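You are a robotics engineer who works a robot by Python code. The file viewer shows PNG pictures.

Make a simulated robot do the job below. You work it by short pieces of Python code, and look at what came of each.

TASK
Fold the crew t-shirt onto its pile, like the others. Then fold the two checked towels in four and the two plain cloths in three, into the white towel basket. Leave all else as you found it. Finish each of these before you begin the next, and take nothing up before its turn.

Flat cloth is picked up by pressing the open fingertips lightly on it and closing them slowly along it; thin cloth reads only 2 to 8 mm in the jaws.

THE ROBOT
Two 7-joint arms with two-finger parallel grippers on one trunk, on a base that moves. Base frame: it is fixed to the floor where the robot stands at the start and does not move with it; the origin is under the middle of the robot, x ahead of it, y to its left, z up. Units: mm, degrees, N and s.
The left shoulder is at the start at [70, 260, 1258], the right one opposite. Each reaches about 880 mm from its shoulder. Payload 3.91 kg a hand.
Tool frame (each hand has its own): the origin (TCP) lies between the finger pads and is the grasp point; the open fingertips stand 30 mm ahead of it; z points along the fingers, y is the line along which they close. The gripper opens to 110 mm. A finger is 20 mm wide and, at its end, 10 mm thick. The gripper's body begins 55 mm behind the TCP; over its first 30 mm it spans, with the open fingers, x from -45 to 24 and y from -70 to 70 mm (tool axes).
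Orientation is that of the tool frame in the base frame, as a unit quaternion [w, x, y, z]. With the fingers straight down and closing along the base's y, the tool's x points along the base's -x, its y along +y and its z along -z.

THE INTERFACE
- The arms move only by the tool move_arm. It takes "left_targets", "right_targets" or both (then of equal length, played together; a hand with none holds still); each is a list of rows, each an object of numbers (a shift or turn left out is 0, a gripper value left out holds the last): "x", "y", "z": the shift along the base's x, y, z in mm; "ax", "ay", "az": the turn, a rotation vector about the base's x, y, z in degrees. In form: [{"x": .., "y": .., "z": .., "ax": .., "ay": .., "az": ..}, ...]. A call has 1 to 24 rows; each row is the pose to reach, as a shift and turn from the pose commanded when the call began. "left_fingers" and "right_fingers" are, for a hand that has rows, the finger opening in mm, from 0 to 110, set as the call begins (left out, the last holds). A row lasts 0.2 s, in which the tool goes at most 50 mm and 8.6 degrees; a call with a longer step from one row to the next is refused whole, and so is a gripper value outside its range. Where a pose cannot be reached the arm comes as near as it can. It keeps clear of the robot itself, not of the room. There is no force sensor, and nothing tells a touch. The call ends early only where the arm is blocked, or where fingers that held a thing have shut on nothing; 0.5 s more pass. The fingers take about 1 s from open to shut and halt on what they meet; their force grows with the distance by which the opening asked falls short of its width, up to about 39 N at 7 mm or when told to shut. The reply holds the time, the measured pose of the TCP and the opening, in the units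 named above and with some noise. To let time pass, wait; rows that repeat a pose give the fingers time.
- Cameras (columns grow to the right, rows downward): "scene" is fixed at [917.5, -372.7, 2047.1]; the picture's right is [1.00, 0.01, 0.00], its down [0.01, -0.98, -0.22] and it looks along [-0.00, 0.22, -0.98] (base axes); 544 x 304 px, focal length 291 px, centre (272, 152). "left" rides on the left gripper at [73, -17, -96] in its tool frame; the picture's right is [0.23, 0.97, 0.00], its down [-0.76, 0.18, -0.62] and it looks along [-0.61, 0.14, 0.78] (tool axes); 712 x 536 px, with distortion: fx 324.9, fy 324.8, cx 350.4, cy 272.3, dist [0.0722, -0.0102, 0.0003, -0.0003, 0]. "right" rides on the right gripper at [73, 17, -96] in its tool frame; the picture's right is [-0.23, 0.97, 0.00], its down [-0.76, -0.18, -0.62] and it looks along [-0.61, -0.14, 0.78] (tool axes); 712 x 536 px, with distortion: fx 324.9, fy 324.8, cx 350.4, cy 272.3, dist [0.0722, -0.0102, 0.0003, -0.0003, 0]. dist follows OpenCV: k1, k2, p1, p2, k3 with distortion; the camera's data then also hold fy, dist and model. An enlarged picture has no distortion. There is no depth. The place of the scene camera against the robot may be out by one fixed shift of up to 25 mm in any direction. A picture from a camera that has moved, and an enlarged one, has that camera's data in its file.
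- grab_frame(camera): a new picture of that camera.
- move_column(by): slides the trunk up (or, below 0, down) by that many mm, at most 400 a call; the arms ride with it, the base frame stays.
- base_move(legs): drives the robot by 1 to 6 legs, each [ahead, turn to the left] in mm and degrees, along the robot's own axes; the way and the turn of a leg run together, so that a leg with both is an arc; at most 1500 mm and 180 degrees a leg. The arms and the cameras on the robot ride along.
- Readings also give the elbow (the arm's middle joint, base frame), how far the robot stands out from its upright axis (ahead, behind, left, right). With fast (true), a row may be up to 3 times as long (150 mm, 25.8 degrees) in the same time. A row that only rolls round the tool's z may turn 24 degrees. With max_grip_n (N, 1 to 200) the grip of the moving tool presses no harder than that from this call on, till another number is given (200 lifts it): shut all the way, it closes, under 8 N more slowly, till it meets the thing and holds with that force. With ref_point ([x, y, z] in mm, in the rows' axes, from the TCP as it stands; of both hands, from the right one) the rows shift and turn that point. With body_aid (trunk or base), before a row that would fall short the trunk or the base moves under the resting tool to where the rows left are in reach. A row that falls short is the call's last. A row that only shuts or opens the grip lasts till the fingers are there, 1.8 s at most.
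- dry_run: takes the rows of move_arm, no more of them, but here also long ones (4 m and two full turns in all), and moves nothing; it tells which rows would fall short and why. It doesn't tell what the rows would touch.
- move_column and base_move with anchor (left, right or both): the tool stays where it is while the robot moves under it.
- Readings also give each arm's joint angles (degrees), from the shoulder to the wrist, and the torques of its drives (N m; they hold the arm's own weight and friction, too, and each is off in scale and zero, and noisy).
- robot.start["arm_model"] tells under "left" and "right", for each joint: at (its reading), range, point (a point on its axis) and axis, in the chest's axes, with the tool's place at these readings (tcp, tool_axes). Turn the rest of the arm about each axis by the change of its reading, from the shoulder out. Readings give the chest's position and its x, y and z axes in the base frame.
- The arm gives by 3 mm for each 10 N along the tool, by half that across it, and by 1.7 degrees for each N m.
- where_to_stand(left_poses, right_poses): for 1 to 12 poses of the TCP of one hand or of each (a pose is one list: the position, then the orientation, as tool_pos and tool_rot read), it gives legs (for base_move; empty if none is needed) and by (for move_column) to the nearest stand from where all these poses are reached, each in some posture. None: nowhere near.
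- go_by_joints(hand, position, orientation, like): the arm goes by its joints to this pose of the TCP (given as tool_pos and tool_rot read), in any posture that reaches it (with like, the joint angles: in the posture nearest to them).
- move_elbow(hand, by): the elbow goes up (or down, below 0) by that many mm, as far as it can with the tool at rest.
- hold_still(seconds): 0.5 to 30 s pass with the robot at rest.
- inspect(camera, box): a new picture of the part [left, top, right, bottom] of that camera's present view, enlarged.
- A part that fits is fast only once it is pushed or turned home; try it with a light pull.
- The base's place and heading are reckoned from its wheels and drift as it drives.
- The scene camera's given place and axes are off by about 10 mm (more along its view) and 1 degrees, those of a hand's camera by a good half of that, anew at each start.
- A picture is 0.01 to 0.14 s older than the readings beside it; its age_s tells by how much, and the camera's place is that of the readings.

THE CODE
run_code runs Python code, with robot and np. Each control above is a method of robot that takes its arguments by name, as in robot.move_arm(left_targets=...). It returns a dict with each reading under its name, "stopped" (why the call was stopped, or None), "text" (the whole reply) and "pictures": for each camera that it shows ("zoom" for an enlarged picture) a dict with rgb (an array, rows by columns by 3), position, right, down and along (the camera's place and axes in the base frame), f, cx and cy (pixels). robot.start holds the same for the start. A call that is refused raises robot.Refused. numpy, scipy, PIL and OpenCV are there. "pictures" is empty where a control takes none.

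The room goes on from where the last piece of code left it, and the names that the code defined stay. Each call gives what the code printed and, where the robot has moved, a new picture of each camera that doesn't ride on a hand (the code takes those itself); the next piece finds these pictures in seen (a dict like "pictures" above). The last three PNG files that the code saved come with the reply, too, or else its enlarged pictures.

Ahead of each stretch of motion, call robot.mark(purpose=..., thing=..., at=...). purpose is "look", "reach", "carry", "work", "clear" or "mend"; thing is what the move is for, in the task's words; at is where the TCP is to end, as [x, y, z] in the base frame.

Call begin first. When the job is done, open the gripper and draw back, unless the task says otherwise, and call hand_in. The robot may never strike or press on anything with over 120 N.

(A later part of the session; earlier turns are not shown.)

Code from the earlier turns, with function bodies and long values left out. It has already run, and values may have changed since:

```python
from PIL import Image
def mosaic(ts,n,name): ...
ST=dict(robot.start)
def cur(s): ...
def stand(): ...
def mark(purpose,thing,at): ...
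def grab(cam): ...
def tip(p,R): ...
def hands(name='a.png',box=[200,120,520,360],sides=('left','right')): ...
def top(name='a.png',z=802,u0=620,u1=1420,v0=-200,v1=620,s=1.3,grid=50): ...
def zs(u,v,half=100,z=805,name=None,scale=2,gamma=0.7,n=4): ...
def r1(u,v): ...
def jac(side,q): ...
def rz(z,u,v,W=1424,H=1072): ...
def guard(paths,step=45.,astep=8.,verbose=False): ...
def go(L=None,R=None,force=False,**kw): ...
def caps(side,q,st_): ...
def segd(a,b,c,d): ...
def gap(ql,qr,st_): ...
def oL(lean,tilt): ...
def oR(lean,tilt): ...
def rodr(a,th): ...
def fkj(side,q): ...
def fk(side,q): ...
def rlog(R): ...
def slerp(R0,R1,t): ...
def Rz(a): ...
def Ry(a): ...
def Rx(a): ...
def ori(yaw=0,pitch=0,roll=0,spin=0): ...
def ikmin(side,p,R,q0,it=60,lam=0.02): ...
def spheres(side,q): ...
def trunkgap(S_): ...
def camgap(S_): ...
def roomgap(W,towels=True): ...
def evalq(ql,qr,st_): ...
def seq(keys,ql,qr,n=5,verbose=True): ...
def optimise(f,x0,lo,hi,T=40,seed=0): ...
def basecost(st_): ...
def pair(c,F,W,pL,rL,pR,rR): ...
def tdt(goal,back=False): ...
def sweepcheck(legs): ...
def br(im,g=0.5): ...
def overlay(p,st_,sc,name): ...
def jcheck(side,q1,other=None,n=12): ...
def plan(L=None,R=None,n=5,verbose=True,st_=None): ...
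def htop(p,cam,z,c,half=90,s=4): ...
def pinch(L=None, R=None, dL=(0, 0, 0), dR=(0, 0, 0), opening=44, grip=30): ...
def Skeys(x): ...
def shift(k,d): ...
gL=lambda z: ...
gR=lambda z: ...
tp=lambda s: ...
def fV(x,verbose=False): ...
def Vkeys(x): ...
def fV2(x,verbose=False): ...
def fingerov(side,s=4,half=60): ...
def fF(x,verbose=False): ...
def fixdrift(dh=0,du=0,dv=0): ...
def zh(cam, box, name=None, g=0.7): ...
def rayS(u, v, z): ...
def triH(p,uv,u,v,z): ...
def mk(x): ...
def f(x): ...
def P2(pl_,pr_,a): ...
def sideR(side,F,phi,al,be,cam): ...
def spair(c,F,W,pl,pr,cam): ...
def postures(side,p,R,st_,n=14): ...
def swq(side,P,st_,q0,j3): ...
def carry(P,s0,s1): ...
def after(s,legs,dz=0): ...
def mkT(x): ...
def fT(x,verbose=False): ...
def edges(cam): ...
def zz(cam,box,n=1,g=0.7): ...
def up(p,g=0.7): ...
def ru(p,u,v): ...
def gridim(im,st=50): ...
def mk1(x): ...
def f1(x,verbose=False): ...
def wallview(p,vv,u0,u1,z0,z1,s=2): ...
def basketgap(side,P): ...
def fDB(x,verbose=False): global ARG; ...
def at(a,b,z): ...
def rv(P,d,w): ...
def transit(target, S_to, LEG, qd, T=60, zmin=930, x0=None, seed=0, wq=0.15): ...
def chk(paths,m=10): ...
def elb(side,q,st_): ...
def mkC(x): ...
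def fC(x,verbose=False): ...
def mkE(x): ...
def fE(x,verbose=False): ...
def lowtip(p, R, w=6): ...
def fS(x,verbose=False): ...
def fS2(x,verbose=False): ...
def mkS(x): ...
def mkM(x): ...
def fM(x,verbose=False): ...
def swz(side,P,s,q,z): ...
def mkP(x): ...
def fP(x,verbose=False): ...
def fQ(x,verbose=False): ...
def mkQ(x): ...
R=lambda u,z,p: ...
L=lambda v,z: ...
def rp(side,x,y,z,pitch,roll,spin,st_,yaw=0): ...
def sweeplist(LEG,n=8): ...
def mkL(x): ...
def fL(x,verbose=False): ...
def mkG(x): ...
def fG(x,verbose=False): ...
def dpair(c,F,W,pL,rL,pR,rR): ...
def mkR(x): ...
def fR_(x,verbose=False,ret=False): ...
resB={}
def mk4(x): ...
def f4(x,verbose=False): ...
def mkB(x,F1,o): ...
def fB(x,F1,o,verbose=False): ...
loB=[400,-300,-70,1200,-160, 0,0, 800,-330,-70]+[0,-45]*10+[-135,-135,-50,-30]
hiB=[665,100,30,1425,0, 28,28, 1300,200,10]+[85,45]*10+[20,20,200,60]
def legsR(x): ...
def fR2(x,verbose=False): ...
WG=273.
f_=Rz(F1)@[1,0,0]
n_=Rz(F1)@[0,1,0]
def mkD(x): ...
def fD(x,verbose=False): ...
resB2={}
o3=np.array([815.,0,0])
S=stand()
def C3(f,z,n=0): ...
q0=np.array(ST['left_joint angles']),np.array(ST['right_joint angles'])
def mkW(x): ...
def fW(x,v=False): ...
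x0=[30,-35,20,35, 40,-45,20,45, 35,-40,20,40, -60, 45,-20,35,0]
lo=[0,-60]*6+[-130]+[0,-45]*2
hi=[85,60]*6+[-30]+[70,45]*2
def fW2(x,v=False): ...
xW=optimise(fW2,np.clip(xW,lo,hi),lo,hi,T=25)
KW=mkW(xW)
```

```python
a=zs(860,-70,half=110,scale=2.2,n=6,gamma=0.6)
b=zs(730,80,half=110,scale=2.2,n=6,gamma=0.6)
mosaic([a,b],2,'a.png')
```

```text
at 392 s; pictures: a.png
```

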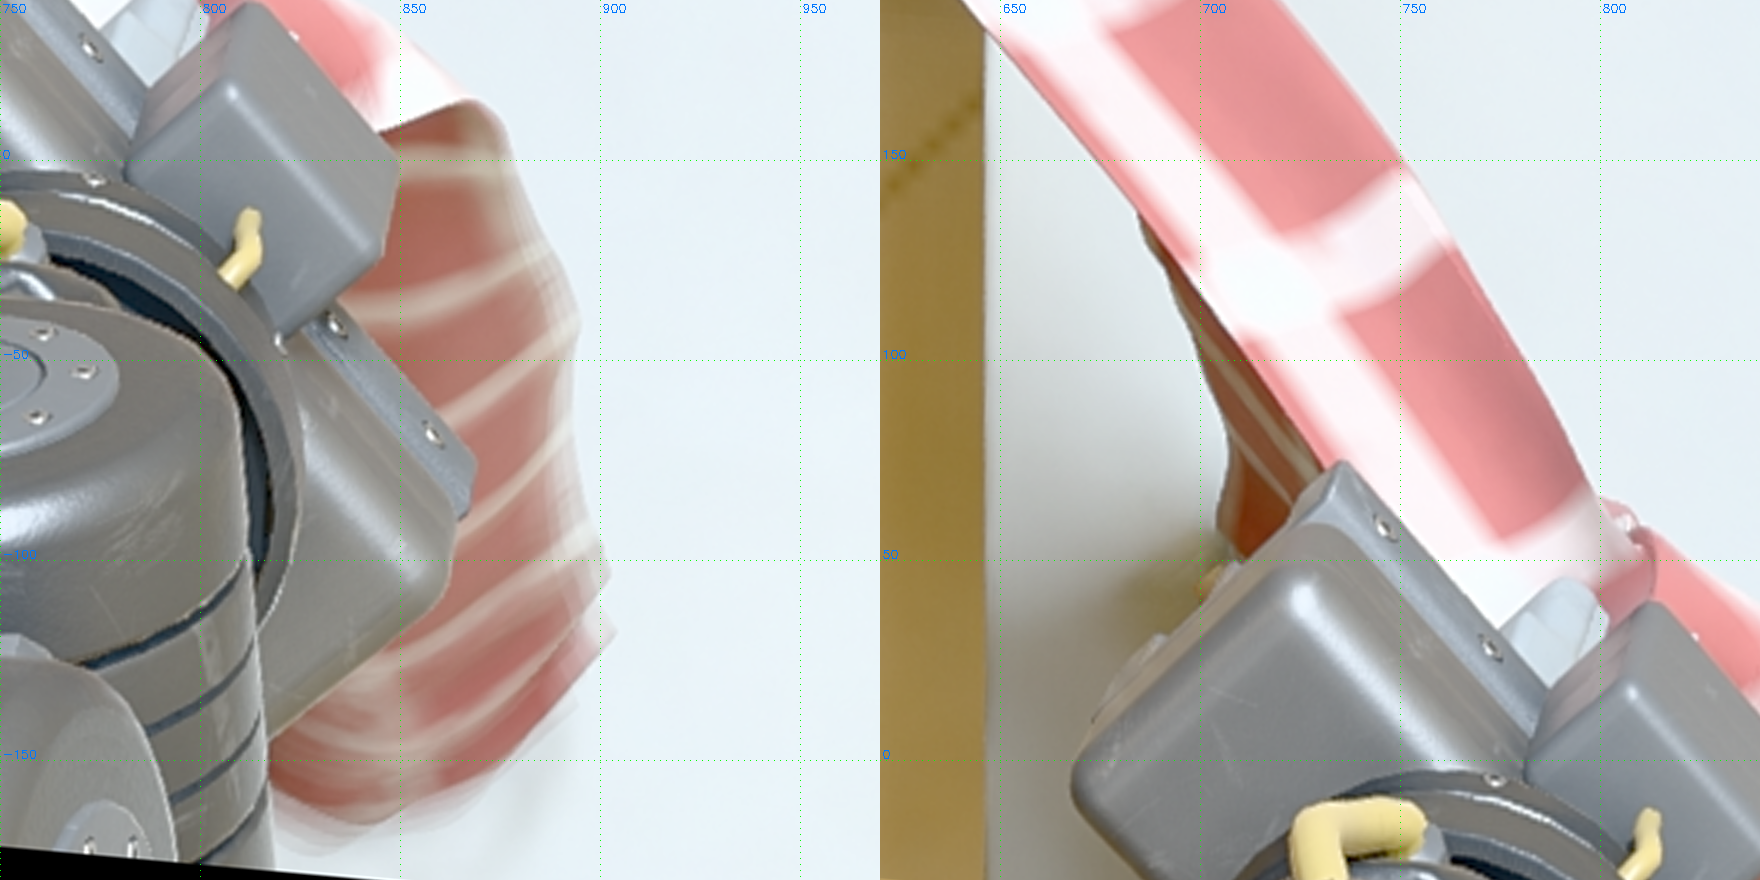

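```python
def ypair(c,F,W,pL,rL,yL,pR,rR,yR):
    n=Rz(F)@[0,1,0];c=np.array(c,float)
    return tip(c+n*W/2,ori(F+yL,pL,rL,0)),tip(c-n*W/2,ori(F+yR,pR,rR,0))
q0=np.array(ST['left_joint angles']),np.array(ST['right_joint angles'])
def outdir(R,side):
    y=R[:,1]*(1 if side=='left' else -1);return np.array([y@f_,y@n_,y[2]])
print(outdir(cur('left')[1],'left')*100,outdir(cur('right')[1],'right')*100)
def mkW(x):
    return [(S,cur('left'),cur('right')),(S,*ypair(C3(-60,1264),33,WG,*x[0:6])),(S,*ypair(C3(70,1215),33,WG,*x[6:12])),(S,*ypair(C3(160,1120),33,WG,*x[12:18])),(S,*ypair(C3(250,1008),33,WG,*x[18:24]))]
def fW(x,v=False):
    K=mkW(x);c,out=seq(K,*q0,n=4,verbose=v);X=np.array(x).reshape(4,6)
    E=np.array([elb('right',a[1],S) for a in out]);c+=0.6*np.maximum(0,-565-E[:,1]).sum()
    od=np.array([[outdir(k[1][1],'left')[0],outdir(k[2][1],'right')[0]] for k in K[1:]])
    if v: print(np.round(od*100).astype(int).tolist(),np.round(E[:,1]))
    c+=60*np.maximum(0,od[:2,1]+0.5).sum()+20*max(0,od[2,1]+0.25)+10*np.maximum(0,od[:,0]-0.1).sum()
    return c+0.06*np.abs(X[:,[1,4]]).sum()+0.05*np.abs(X[:,[0,3]]).sum()+0.03*np.abs(X[:,[2,5]]).sum()+sum(3*max(0,-6-q[1]) for a in out for q in a)
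x0=[24,-60,0,27,30,-30, 1,-42,0,22,34,-30, 20,-24,0,29,14,-15, 42,-11,0,34,0,0]
xW=optimise(fW,x0,[-10,-60,-20,-10,-20,-60]*4,[70,20,45,70,60,10]*4,T=70);print(np.round(xW).astype(int).reshape(4,6));fW(xW,True)
a=zs(860,-70,half=110,scale=2.2,n=1,gamma=0.6);Image.fromarray(a).save('a.png')
```

```text
[ 34.9  50.  -79.3] [ 23.1 -86.2 -45.2]
evals 4198 cost 33.7
[[ 22 -58  -2 -10  47 -20]
 [  3 -40  -1  -8  42 -35]
 [  1 -29   3  19  11 -19]
 [ 39  -8   0  25  -1   0]]
[ 288 -117   30 1417] L [ 68  32 -61 134 -53 -22 162] R [ 74  76 -52 133 -69  11 142] {'gap': 258, 'trunk': 121, 'cam': 101, 'room': 41, 'lim': 9, 'j4': 133} err 0 jump 0
[ 288 -117   30 1417] L [ 71  32 -62 131 -55 -18 163] R [ 72  71 -53 113 -71  31 164] {'gap': 259, 'trunk': 120, 'cam': 83, 'room': 42, 'lim': 8, 'j4': 113} err 0 jump 5
[ 288 -117   30 1417] L [ 83  19 -70  88 -69   4 158] R [ 75  56 -59  93 -72  15 163] {'gap': 257, 'trunk': 99, 'cam': 87, 'room': 56, 'lim': 8, 'j4': 87} err 0 jump 13
[ 288 -117   30 1417] L [ 85   3 -85  47 -68  11 140] R [ 83  36 -79  77 -75 -16 140] {'gap': 210, 'trunk': 68, 'cam': 101, 'room': 127, 'lim': 8, 'j4': 47} err 0 jump 13
[ 288 -117   30 1417] L [  76   -6 -104   43  -39  -25  133] R [ 77  19 -92  39 -53 -12 105] {'gap': 157, 'trunk': 48, 'cam': 106, 'room': 192, 'lim': 14, 'j4': 39} err 0 jump 12
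[[33, -36], [4, -50], [-4, -26], [9, -1]] [-560. -538. -453. -319. -208.]
at 392 s; pictures: a.png
```

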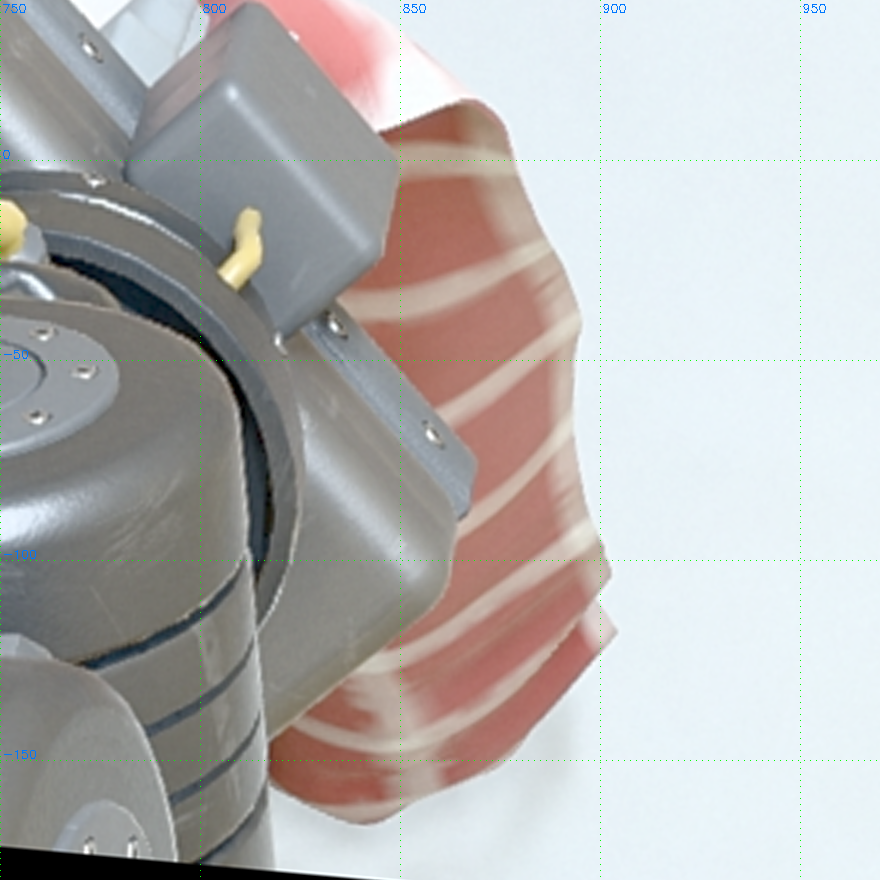

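```python
KW=mkW(xW)
mark('mend','red checked towel',KW[1][2][0])
go(L=[KW[1][1]],R=[KW[1][2]],step=32,astep=7)
a=zs(860,-70,half=130,scale=2.2,n=1,gamma=0.6);Image.fromarray(a).save('a.png')
hands('b.png',box=[0,0,712,536])
```

```text
l pos [ 670.7  101.  1279.6] err [-1.4  0.6  0.7] z-axis [ 61 -62 -50] w 1.6 q [ 71  31 -62 131 -55 -19 165] elbow [ 414  460 1320]
r pos [ 846.6 -166.3 1284.5] err [-0.7  1.3  0.2] z-axis [-28  68 -68] w 2.1 q [ 72  72 -52 113 -71  32 164] elbow [ 776 -534 1389]
stand [ 288.5 -117.4   30.1 1416.1] t 394.5
at 395 s; pictures: scene, a.png, b.png
```

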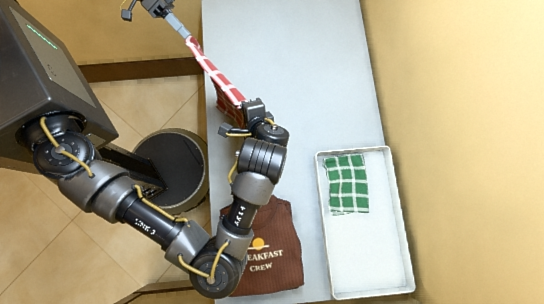

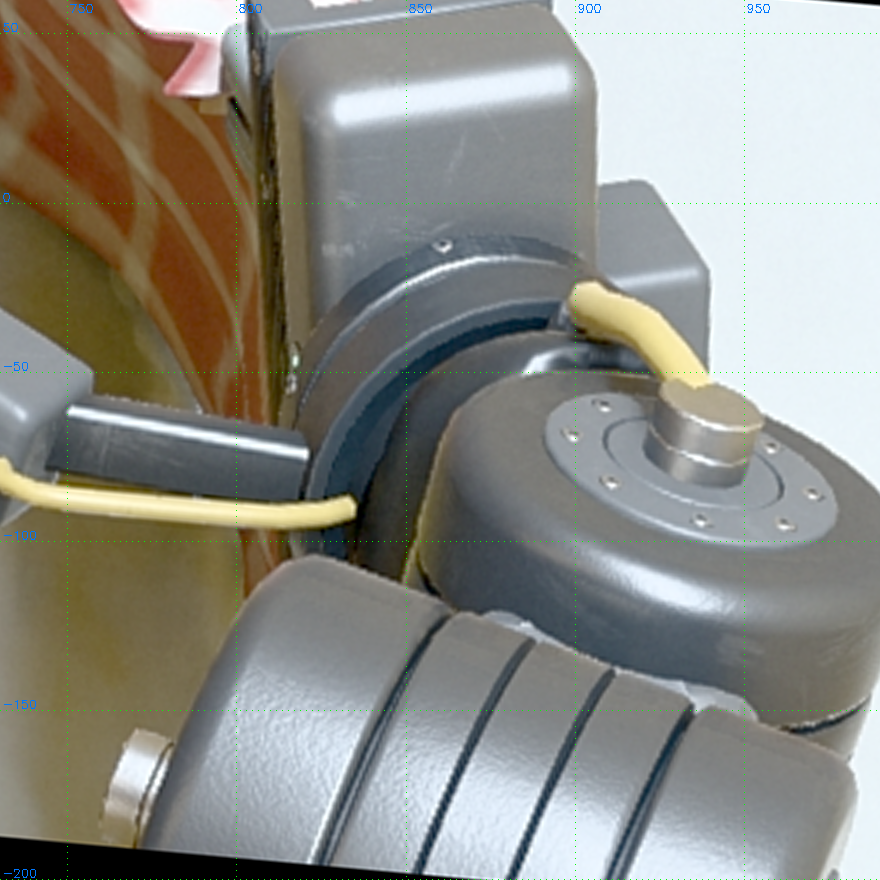

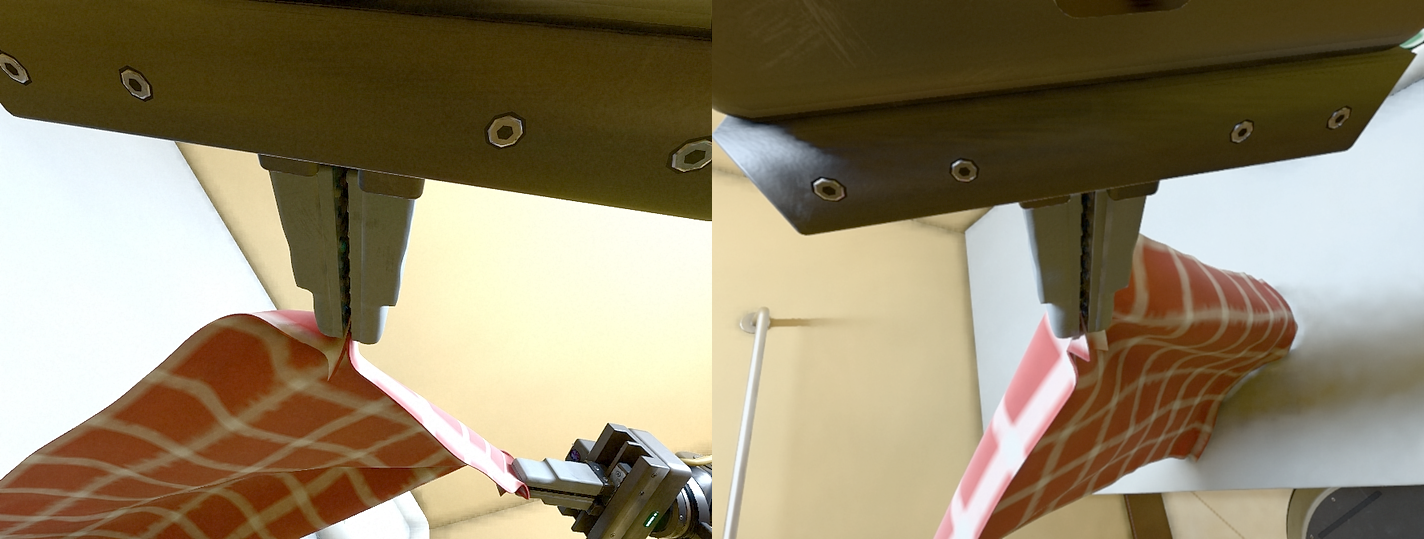

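```python
p=grab('right');Image.fromarray(htop(p,'right',808,(790,-50),half=200,s=2.2)).save('a.png')
z=zz('right',[400,200,680,480]);Image.fromarray(up(z)).save('b.png')
```

```text
at 395 s; pictures: a.png, b.png
```

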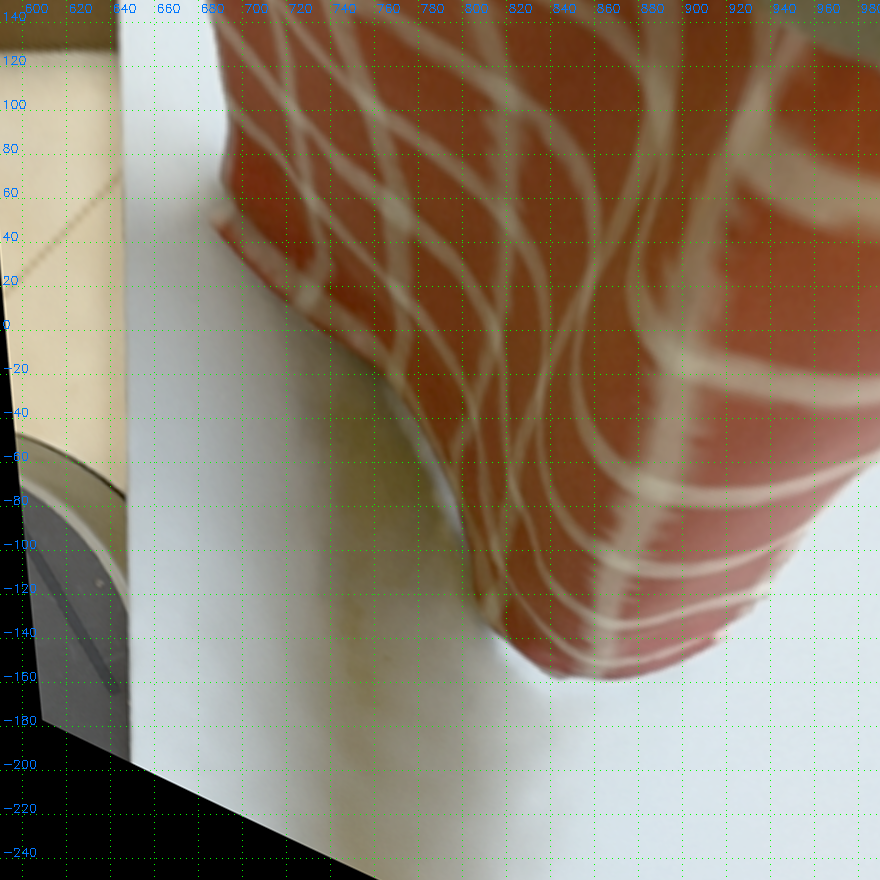

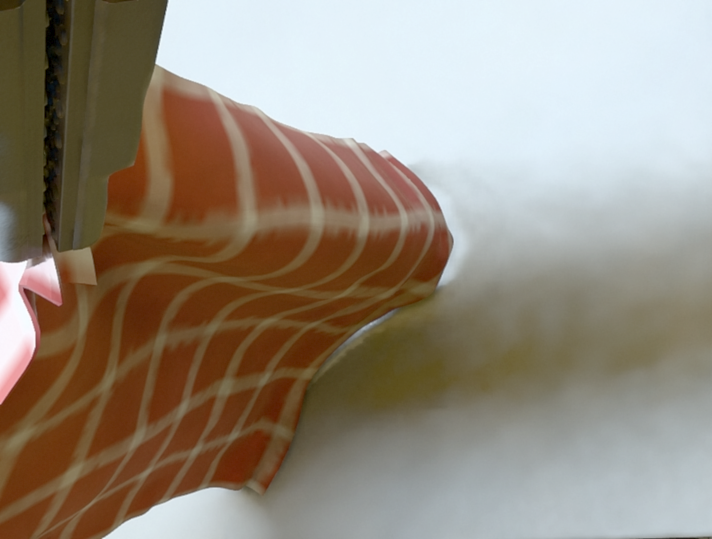

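```python
X=np.array(xW).reshape(4,6)
Ka=ypair(C3(-35,1250,12),33,WG,*(0.75*X[0]+0.25*X[1]));Kb=ypair(C3(45,1236,35),33,WG,*(0.15*X[0]+0.85*X[1]))
plan(L=[Ka[0],Kb[0]],R=[Ka[1],Kb[1]])
mark('mend','red checked towel',Kb[1][0])
go(L=[Ka[0],Kb[0]],R=[Ka[1],Kb[1]],step=18,astep=6)
p=grab('right');Image.fromarray(htop(p,'right',804,(850,-20),half=200,s=2.2)).save('a.png')
z=zz('right',[380,180,712,520]);Image.fromarray(up(z)).save('b.png')
```

```text
[ 288 -117   30 1416] L [ 71  32 -62 131 -55 -17 163] R [ 72  71 -52 113 -71  31 164] {'gap': 260, 'trunk': 120, 'cam': 83, 'room': 45, 'lim': 8, 'j4': 113} err 0 jump 0
[ 288 -117   30 1416] L [ 73  32 -63 125 -58 -12 165] R [ 71  67 -53 112 -70  26 167] {'gap': 260, 'trunk': 120, 'cam': 84, 'room': 45, 'lim': 5, 'j4': 111} err 0 jump 1
[ 288 -117   30 1416] L [ 81  27 -67 101 -68   3 162] R [ 75  56 -57 102 -72  14 170] {'gap': 257, 'trunk': 113, 'cam': 91, 'room': 53, 'lim': 1, 'j4': 100} err 0 jump 5
right q min [ 71.  56. -57. 102. -72.  14. 165.] max [ 75.  69. -53. 113. -70.  29. 170.] end [ 75.  56. -57. 102. -72.  14. 170.] elbow [ 786. -528. 1372.] [ 827. -454. 1384.]
GUARD ['right at a joint limit']
Traceback (most recent call last):
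  File "code231", line 5, in <module>
    go(L=[Ka[0],Kb[0]],R=[Ka[1],Kb[1]],step=18,astep=6)
    ~~^^^^^^^^^^^^^^^^^^^^^^^^^^^^^^^^^^^^^^^^^^^^^^^^^
  File "code62", line 24, in go
    if not force and not kw.get('dry'): raise RuntimeError('guard')
                                        ^^^^^^^^^^^^^^^^^^^^^^^^^^^
RuntimeError: guard
at 395 s; pictures: none, as the robot has not moved
```

```python
a=0.75*X[0]+0.25*X[1];b=0.15*X[0]+0.85*X[1];a[5]+=5;b[5]+=10;a[2]+=1
Ka=ypair(C3(-35,1250,12),33,WG,*a);Kb=ypair(C3(45,1236,35),33,WG,*b)
plan(L=[Ka[0],Kb[0]],R=[Ka[1],Kb[1]])
go(L=[Ka[0],Kb[0]],R=[Ka[1],Kb[1]],step=18,astep=6)
p=grab('right');Image.fromarray(htop(p,'right',804,(850,-20),half=200,s=2.2)).save('a.png')
z=zz('right',[380,180,712,520]);Image.fromarray(up(z)).save('b.png')
```

```text
[ 288 -117   30 1416] L [ 71  32 -62 131 -55 -17 163] R [ 72  71 -52 113 -71  31 164] {'gap': 260, 'trunk': 120, 'cam': 83, 'room': 45, 'lim': 8, 'j4': 113} err 0 jump 0
[ 288 -117   30 1416] L [ 73  32 -63 125 -59 -14 167] R [ 73  66 -55 108 -74  29 160] {'gap': 260, 'trunk': 120, 'cam': 84, 'room': 46, 'lim': 5, 'j4': 108} err 0 jump 1
[ 288 -117   30 1416] L [ 81  27 -67 101 -68   3 162] R [ 78  53 -60  93 -77  22 157] {'gap': 258, 'trunk': 113, 'cam': 87, 'room': 54, 'lim': 5, 'j4': 93} err 0 jump 5
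l pos [ 744.7  184.3 1258.9] err [-2.  -0.   0.9] z-axis [ 43 -53 -73] w 1.6 q [ 82  27 -67 102 -67   3 163] elbow [ 446  449 1377]
r pos [ 914.1  -78.6 1258.2] err [-0.9  1.3  0.4] z-axis [-23  65 -73] w 2.1 q [ 81  55 -65  94 -73  24 158] elbow [ 832 -437 1392]
stand [ 288.5 -117.4   30.1 1416.1] t 397.1
at 398 s; pictures: scene, a.png, b.png
```

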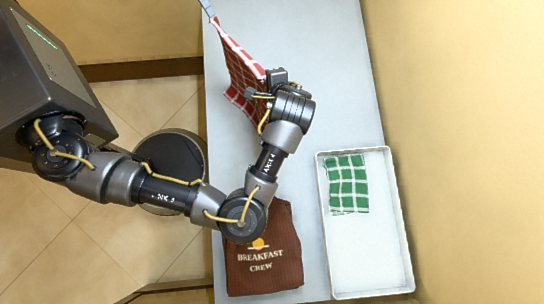

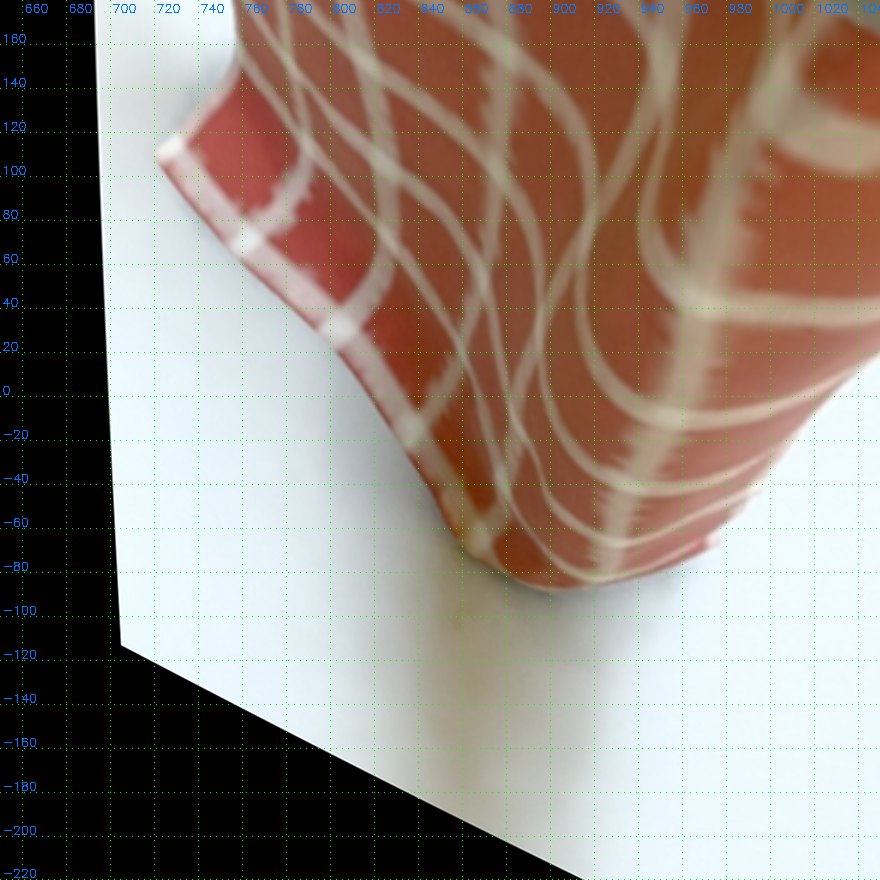

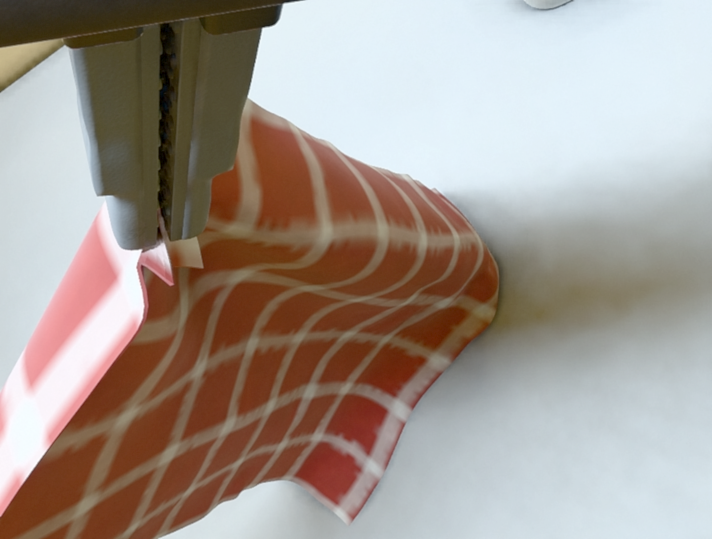

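```python
a=zs(880,20,half=200,scale=2.2,n=4,gamma=0.6);Image.fromarray(a).save('a.png')
z=zz('right',[500,230,640,380]);Image.fromarray(up(z)).save('b.png')
hands('c.png',box=[0,0,712,536])
```

```text
at 399 s; pictures: a.png, b.png, c.png
```

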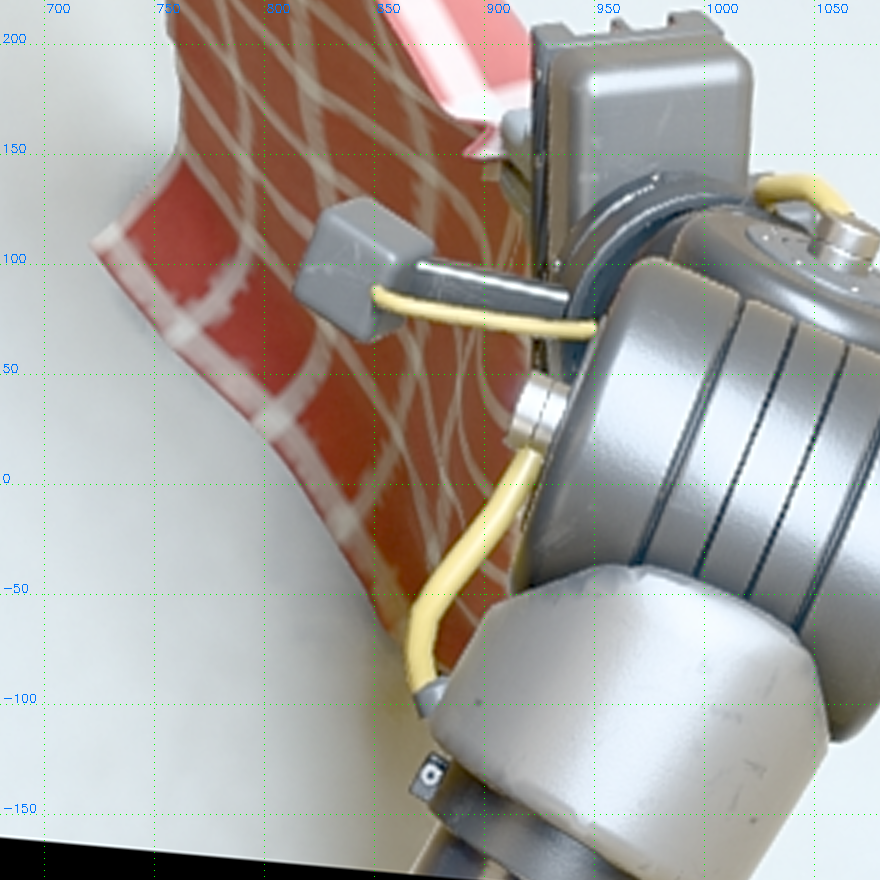

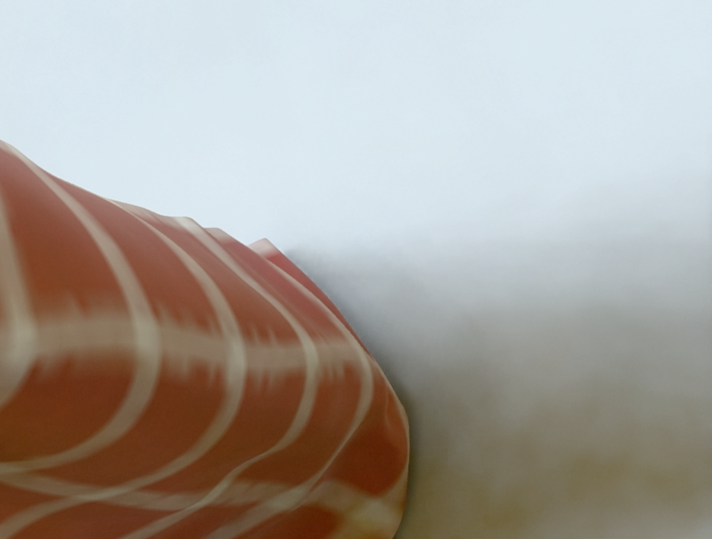

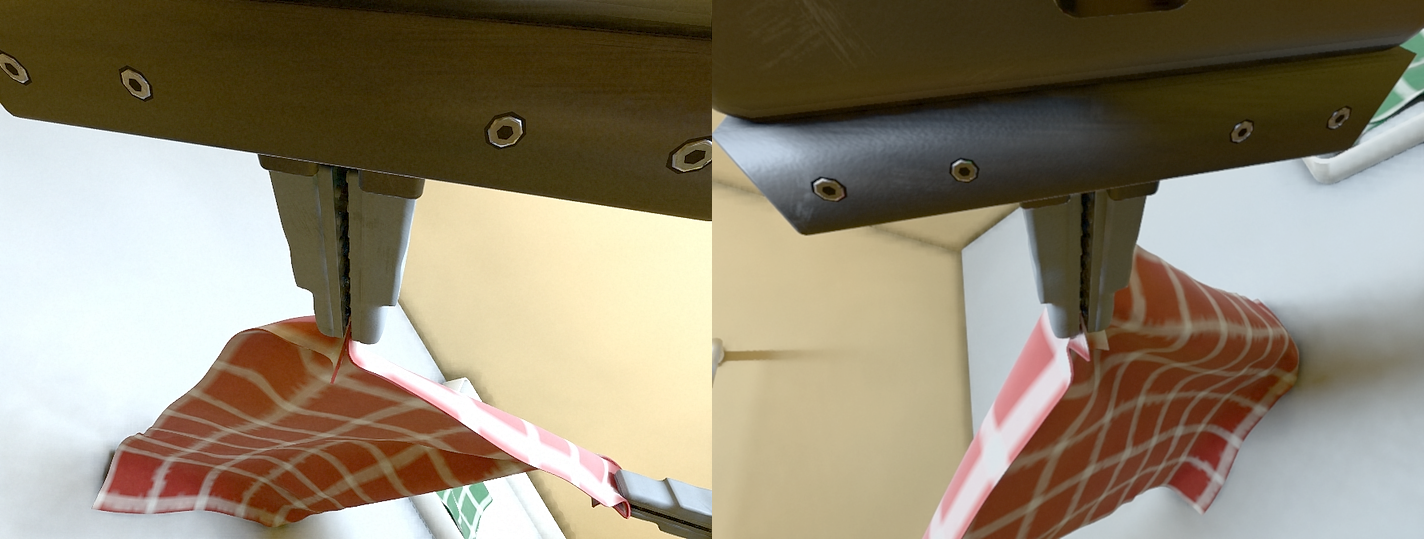

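```python
q0=np.array(ST['left_joint angles']),np.array(ST['right_joint angles']);S=stand()
def mkW(x): return [(S,cur('left'),cur('right')),(S,*ypair(C3(62,1222,75),33,WG,*x[0:6])),(S,*ypair(C3(100,1190,115),33,WG,*x[6:12]))]
def fW(x,v=False):
    K=mkW(x);c,out=seq(K,*q0,n=3,verbose=v);X=np.array(x).reshape(-1,6)
    od=np.array([[outdir(k[1][1],'left')[0],outdir(k[2][1],'right')[0]] for k in K[1:]])
    if v: print(np.round(od*100).astype(int).tolist())
    c+=60*np.maximum(0,od[:2,1]+0.5).sum()+10*np.maximum(0,od[:,0]-0.1).sum()
    return c+0.06*np.abs(X[:,[1,4]]).sum()+0.06*(X[:,[0,3]]).sum()+0.03*np.abs(X[:,[2,5]]).sum()+sum(3*max(0,-6-q[1]) for a in out for q in a)
xW2=optimise(fW,np.r_[b,b],[-20,-60,-20,-30,-20,-60]*2,[70,20,45,70,60,10]*2,T=25);print(np.round(xW2).astype(int).reshape(-1,6));fW(xW2,True)
KW=mkW(xW2)
mark('mend','red checked towel',KW[2][2][0])
go(L=[k[1] for k in KW[1:]],R=[k[2] for k in KW[1:]],step=18,astep=6)
p=grab('right');Image.fromarray(htop(p,'right',804,(870,50),half=200,s=2.2)).save('a.png')
hands('c.png',box=[0,0,712,536])
```

```text
evals 3756 cost 6.5
[[-20 -43   2 -25  44 -25]
 [-20 -40   8 -23  39 -26]]
[ 288 -117   30 1416] L [ 82  27 -67 101 -68   3 162] R [ 81  55 -66  94 -73  23 158] {'gap': 258, 'trunk': 113, 'cam': 91, 'room': 86, 'lim': 9, 'j4': 94} err 0 jump 0
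[ 288 -117   30 1416] L [ 83  25 -70  77 -76  27 160] R [ 81  46 -68  80 -76  32 163] {'gap': 258, 'trunk': 110, 'cam': 83, 'room': 86, 'lim': 8, 'j4': 77} err 0 jump 8
[ 288 -117   30 1416] L [ 83  26 -74  68 -76  27 155] R [ 83  35 -74  69 -76  28 159] {'gap': 258, 'trunk': 111, 'cam': 84, 'room': 93, 'lim': 8, 'j4': 68} err 0 jump 4
[[-26, -57], [-33, -56]]
l pos [ 754.   286.2 1211.7] err [-1.   1.   0.2] z-axis [ 23 -66 -72] w 1.8 q [ 84  27 -77  71 -72  29 157] elbow [ 448  449 1389]
r pos [ 921.5   20.  1211.7] err [-0.6  1.   0.1] z-axis [-38  58 -72] w 2.1 q [ 84  37 -76  71 -74  30 160] elbow [ 857 -316 1391]
stand [ 288.5 -117.4   30.1 1416.2] t 401.0
at 402 s; pictures: scene, a.png, c.png
```

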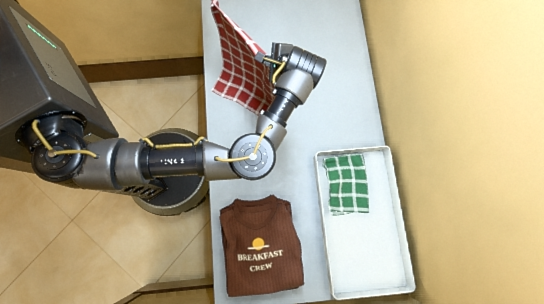

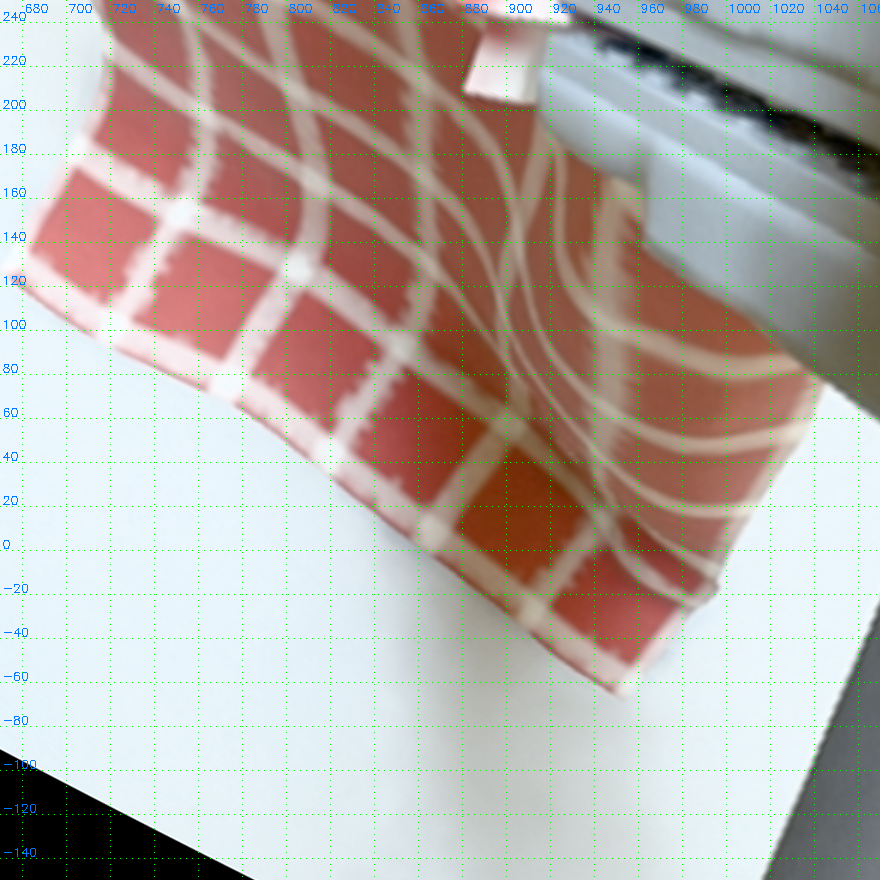

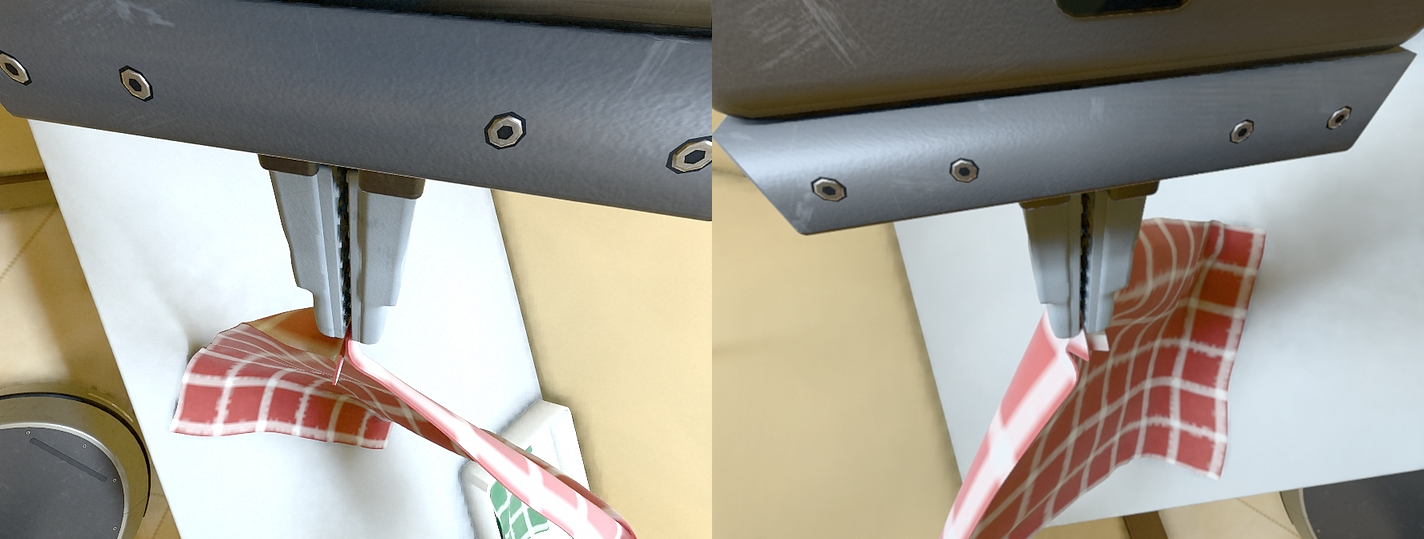

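```python
q0=np.array(ST['left_joint angles']),np.array(ST['right_joint angles']);S=stand()
def mkW(x,F,o,d):
    f=Rz(F)@[1,0,0];c=lambda a,z:np.array([o[0],o[1],z])+f*a
    S2=after(S,[(d,x[24])],0) if d else S
    return [(S,cur('left'),cur('right')),(S2,cur('left'),cur('right')),(S2,*ypair(c(165,1120),F-3,WG,*x[0:6])),(S2,*ypair(c(232,1012),F,WG,*x[6:12])),(S2,*ypair(c(125,912),F,WG,*x[12:18])),(S2,*ypair(c(14,806),F,WG,*x[18:24]))]
def fW(x,F,o,d,v=False):
    K=mkW(x,F,o,d);c,out=seq(K,*q0,n=4,verbose=v);X=np.array(x[:24]).reshape(-1,6)
    w=np.array([0.03,0.03,0.06,0.4])[:,None]
    return c+(w*np.abs(X)).sum()+sum(3*max(0,-6-q[1]) for a in out for q in a)+0.05*abs(x[24])
x0=np.r_[[10,-30,0,10,25,-15, 35,-10,0,35,5,0, 15,0,0,10,0,0, 5,0,0,5,0,0],0]
lo=[-20,-60,-30,-30,-30,-50]*4+[-10];hi=[70,30,30,70,60,20]*4+[20]
resW={}
for F,d in ((50,0),(50,90)):
    resW[F,d]=optimise(lambda x:fW(x,F,(818,32),d),x0,lo,hi,T=50);print(np.round(resW[F,d]).astype(int).tolist());fW(resW[F,d],F,(818,32),d,True)
```

```text
evals 2465 cost 7.0
[4, -34, 1, 8, 5, -13, 27, -2, 0, 30, 0, 1, 3, -4, 0, 10, 0, 0, 2, -3, 0, 0, 0, 0, 0]
[ 288 -117   30 1416] L [ 85  27 -78  70 -73  29 156] R [ 84  36 -77  70 -74  30 160] {'gap': 258, 'trunk': 112, 'cam': 85, 'room': 96, 'lim': 10, 'j4': 69} err 0 jump 0
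[ 288 -117   30 1416] L [ 85  27 -78  70 -73  29 156] R [ 84  36 -77  70 -74  30 160] {'gap': 258, 'trunk': 112, 'cam': 85, 'room': 96, 'lim': 10, 'j4': 69} err 0 jump 0
[ 288 -117   30 1416] L [ 80  23 -82  79 -59  -3 159] R [  95    7 -116   34  -69   24  118] {'gap': 214, 'trunk': 77, 'cam': 87, 'room': 90, 'lim': 8, 'j4': 34} err 0 jump 13
[ 288 -117   30 1416] L [  80   -2 -101   50  -64  -26  159] R [  81   10 -115   37  -37    7  107] {'gap': 147, 'trunk': 57, 'cam': 99, 'room': 111, 'lim': 11, 'j4': 36} err 0 jump 12
[ 288 -117   30 1416] L [ 70  -5 -98  40 -66 -10 154] R [  75    7 -121   31  -49   16  107] {'gap': 148, 'trunk': 48, 'cam': 101, 'room': 211, 'lim': 12, 'j4': 31} err 0 jump 4
[ 288 -117   30 1416] L [  57   -6 -101   47  -58  -19  160] R [  66   10 -122   36  -48   12  107] {'gap': 149, 'trunk': 41, 'cam': 102, 'room': 122, 'lim': 12, 'j4': 34} err 0 jump 3
evals 2033 cost 179.0
[58, -60, -8, 5, 30, -8, 29, -40, 1, 11, 0, -1, 0, -16, 3, -1, 0, 1, 0, -3, 0, 1, 0, -1, -2]
[ 288 -117   30 1416] L [ 85  27 -78  70 -73  29 156] R [ 84  36 -77  70 -74  30 160] {'gap': 258, 'trunk': 112, 'cam': 85, 'room': 96, 'lim': 10, 'j4': 69} err 0 jump 0
[ 367  -74   28 1416] L [ 74  40 -65 102 -72  19 172] R [ 75  43 -65  96 -74  21 172] {'gap': 258, 'trunk': 119, 'cam': 87, 'room': 11, 'lim': 0, 'j4': 77} err 11 jump 9
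[ 367  -74   28 1416] L [ 38  44 -63 114 -10 -16  84] R [ 86  26 -88  58 -73  24 111] {'gap': 256, 'trunk': 111, 'cam': 92, 'room': -33, 'lim': 8, 'j4': 57} err 0 jump 32
[ 367  -74   28 1416] L [ 45  33 -64 100 -34 -39 123] R [  83    3 -107   34  -63    8  103] {'gap': 219, 'trunk': 69, 'cam': 99, 'room': 36, 'lim': 13, 'j4': 34} err 0 jump 11
[ 367  -74   28 1416] L [ 49  16 -65  81 -75 -36 161] R [  75   10 -108   46  -66    3  106] {'gap': 174, 'trunk': 73, 'cam': 105, 'room': 63, 'lim': 9, 'j4': 38} err 0 jump 13
[ 367  -74   28 1416] L [ 42   4 -77  70 -72 -47 163] R [  62   23 -108   66  -53  -13  112] {'gap': 149, 'trunk': 58, 'cam': 107, 'room': 122, 'lim': 8, 'j4': 53} err 0 jump 8
at 402 s; pictures: none, as the robot has not moved
```

```python
KW=mkW(resW[50,0],50,(818,32),0)
mark('work','red checked towel',KW[3][2][0])
go(L=[k[1] for k in KW[2:4]],R=[k[2] for k in KW[2:4]],step=24,astep=6)
top('a.png',z=802,u0=620,u1=1260,v0=-200,v1=440,s=1.4)
hands('c.png',box=[0,0,712,536])
```

```text
l pos [ 852.1  288.1 1039.2] err [-0.9  0.3  0.5] z-axis [ 32  32 -89] w 1.6 q [ 78  -2 -97  50 -66 -29 158] elbow [ 558  297 1337]
r pos [1060.9  111.2 1038.4] err [-1.1  1.   0.5] z-axis [ 32  39 -86] w 2.1 q [  82   11 -116   39  -36    7  108] elbow [ 822 -154 1351]
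stand [ 288.5 -117.4   30.1 1417.3] t 407.0
at 407 s; pictures: scene, a.png, c.png
```

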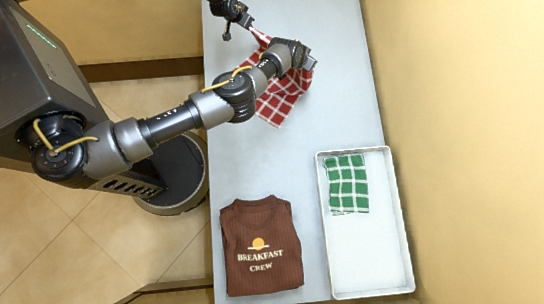

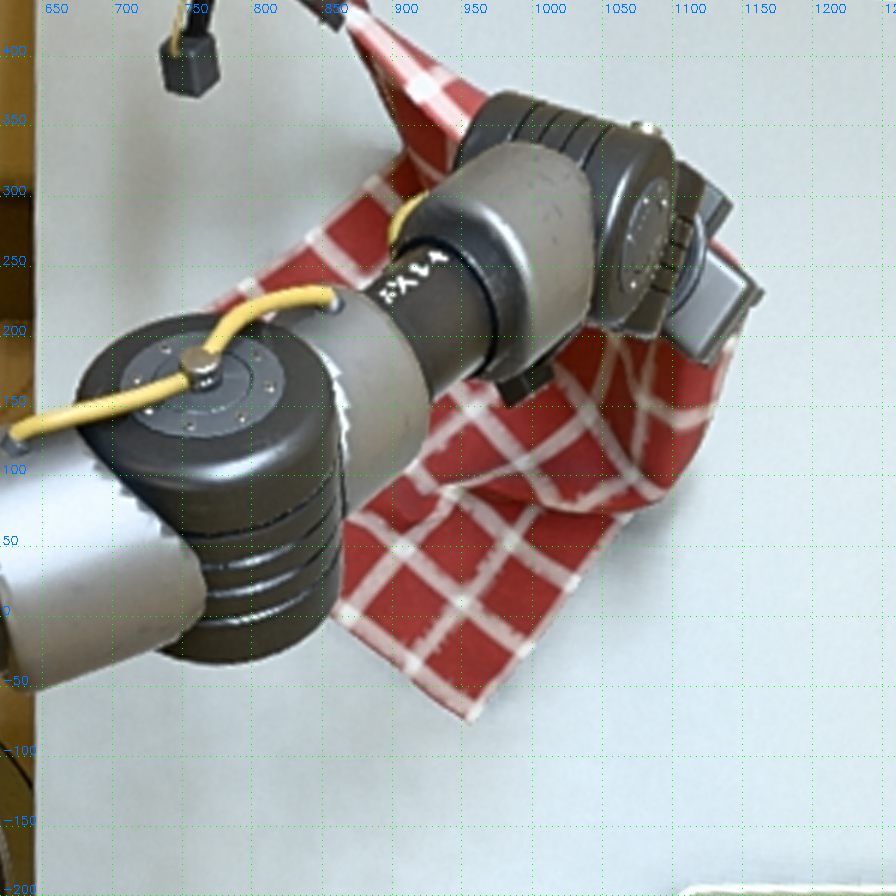

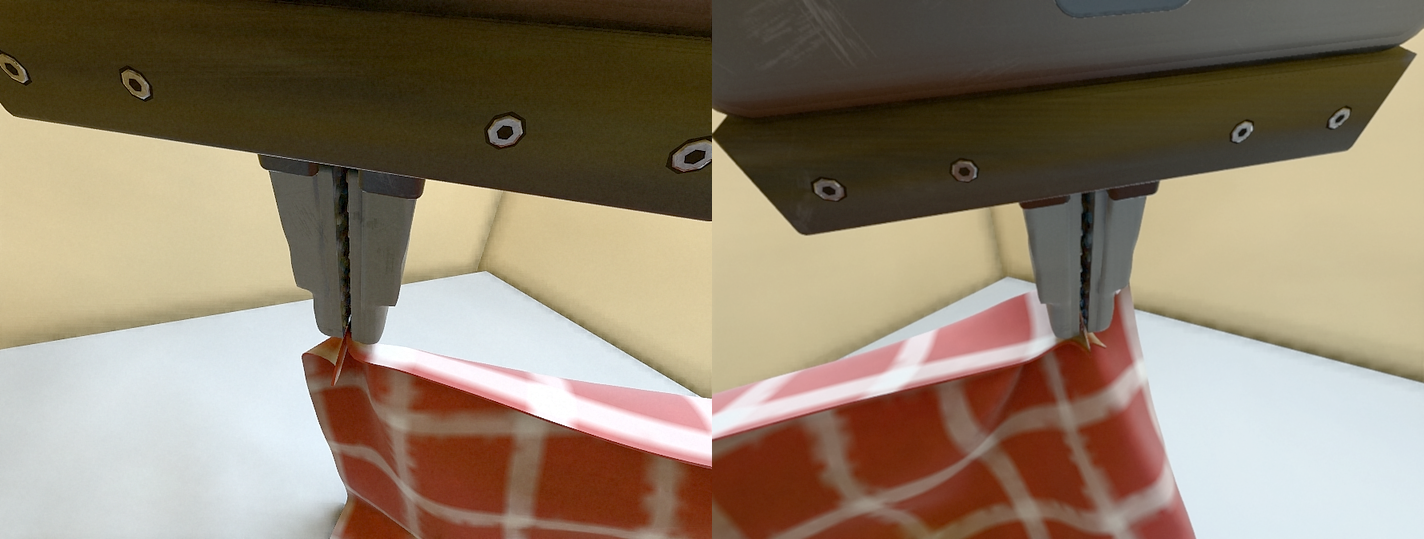

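```python
a=zs(1010,70,half=150,scale=2.2,n=4,gamma=0.6);b=zs(860,300,half=150,scale=2.2,n=4,gamma=0.6)
mosaic([b,a],2,'a.png')
```

```text
at 407 s; pictures: a.png
```

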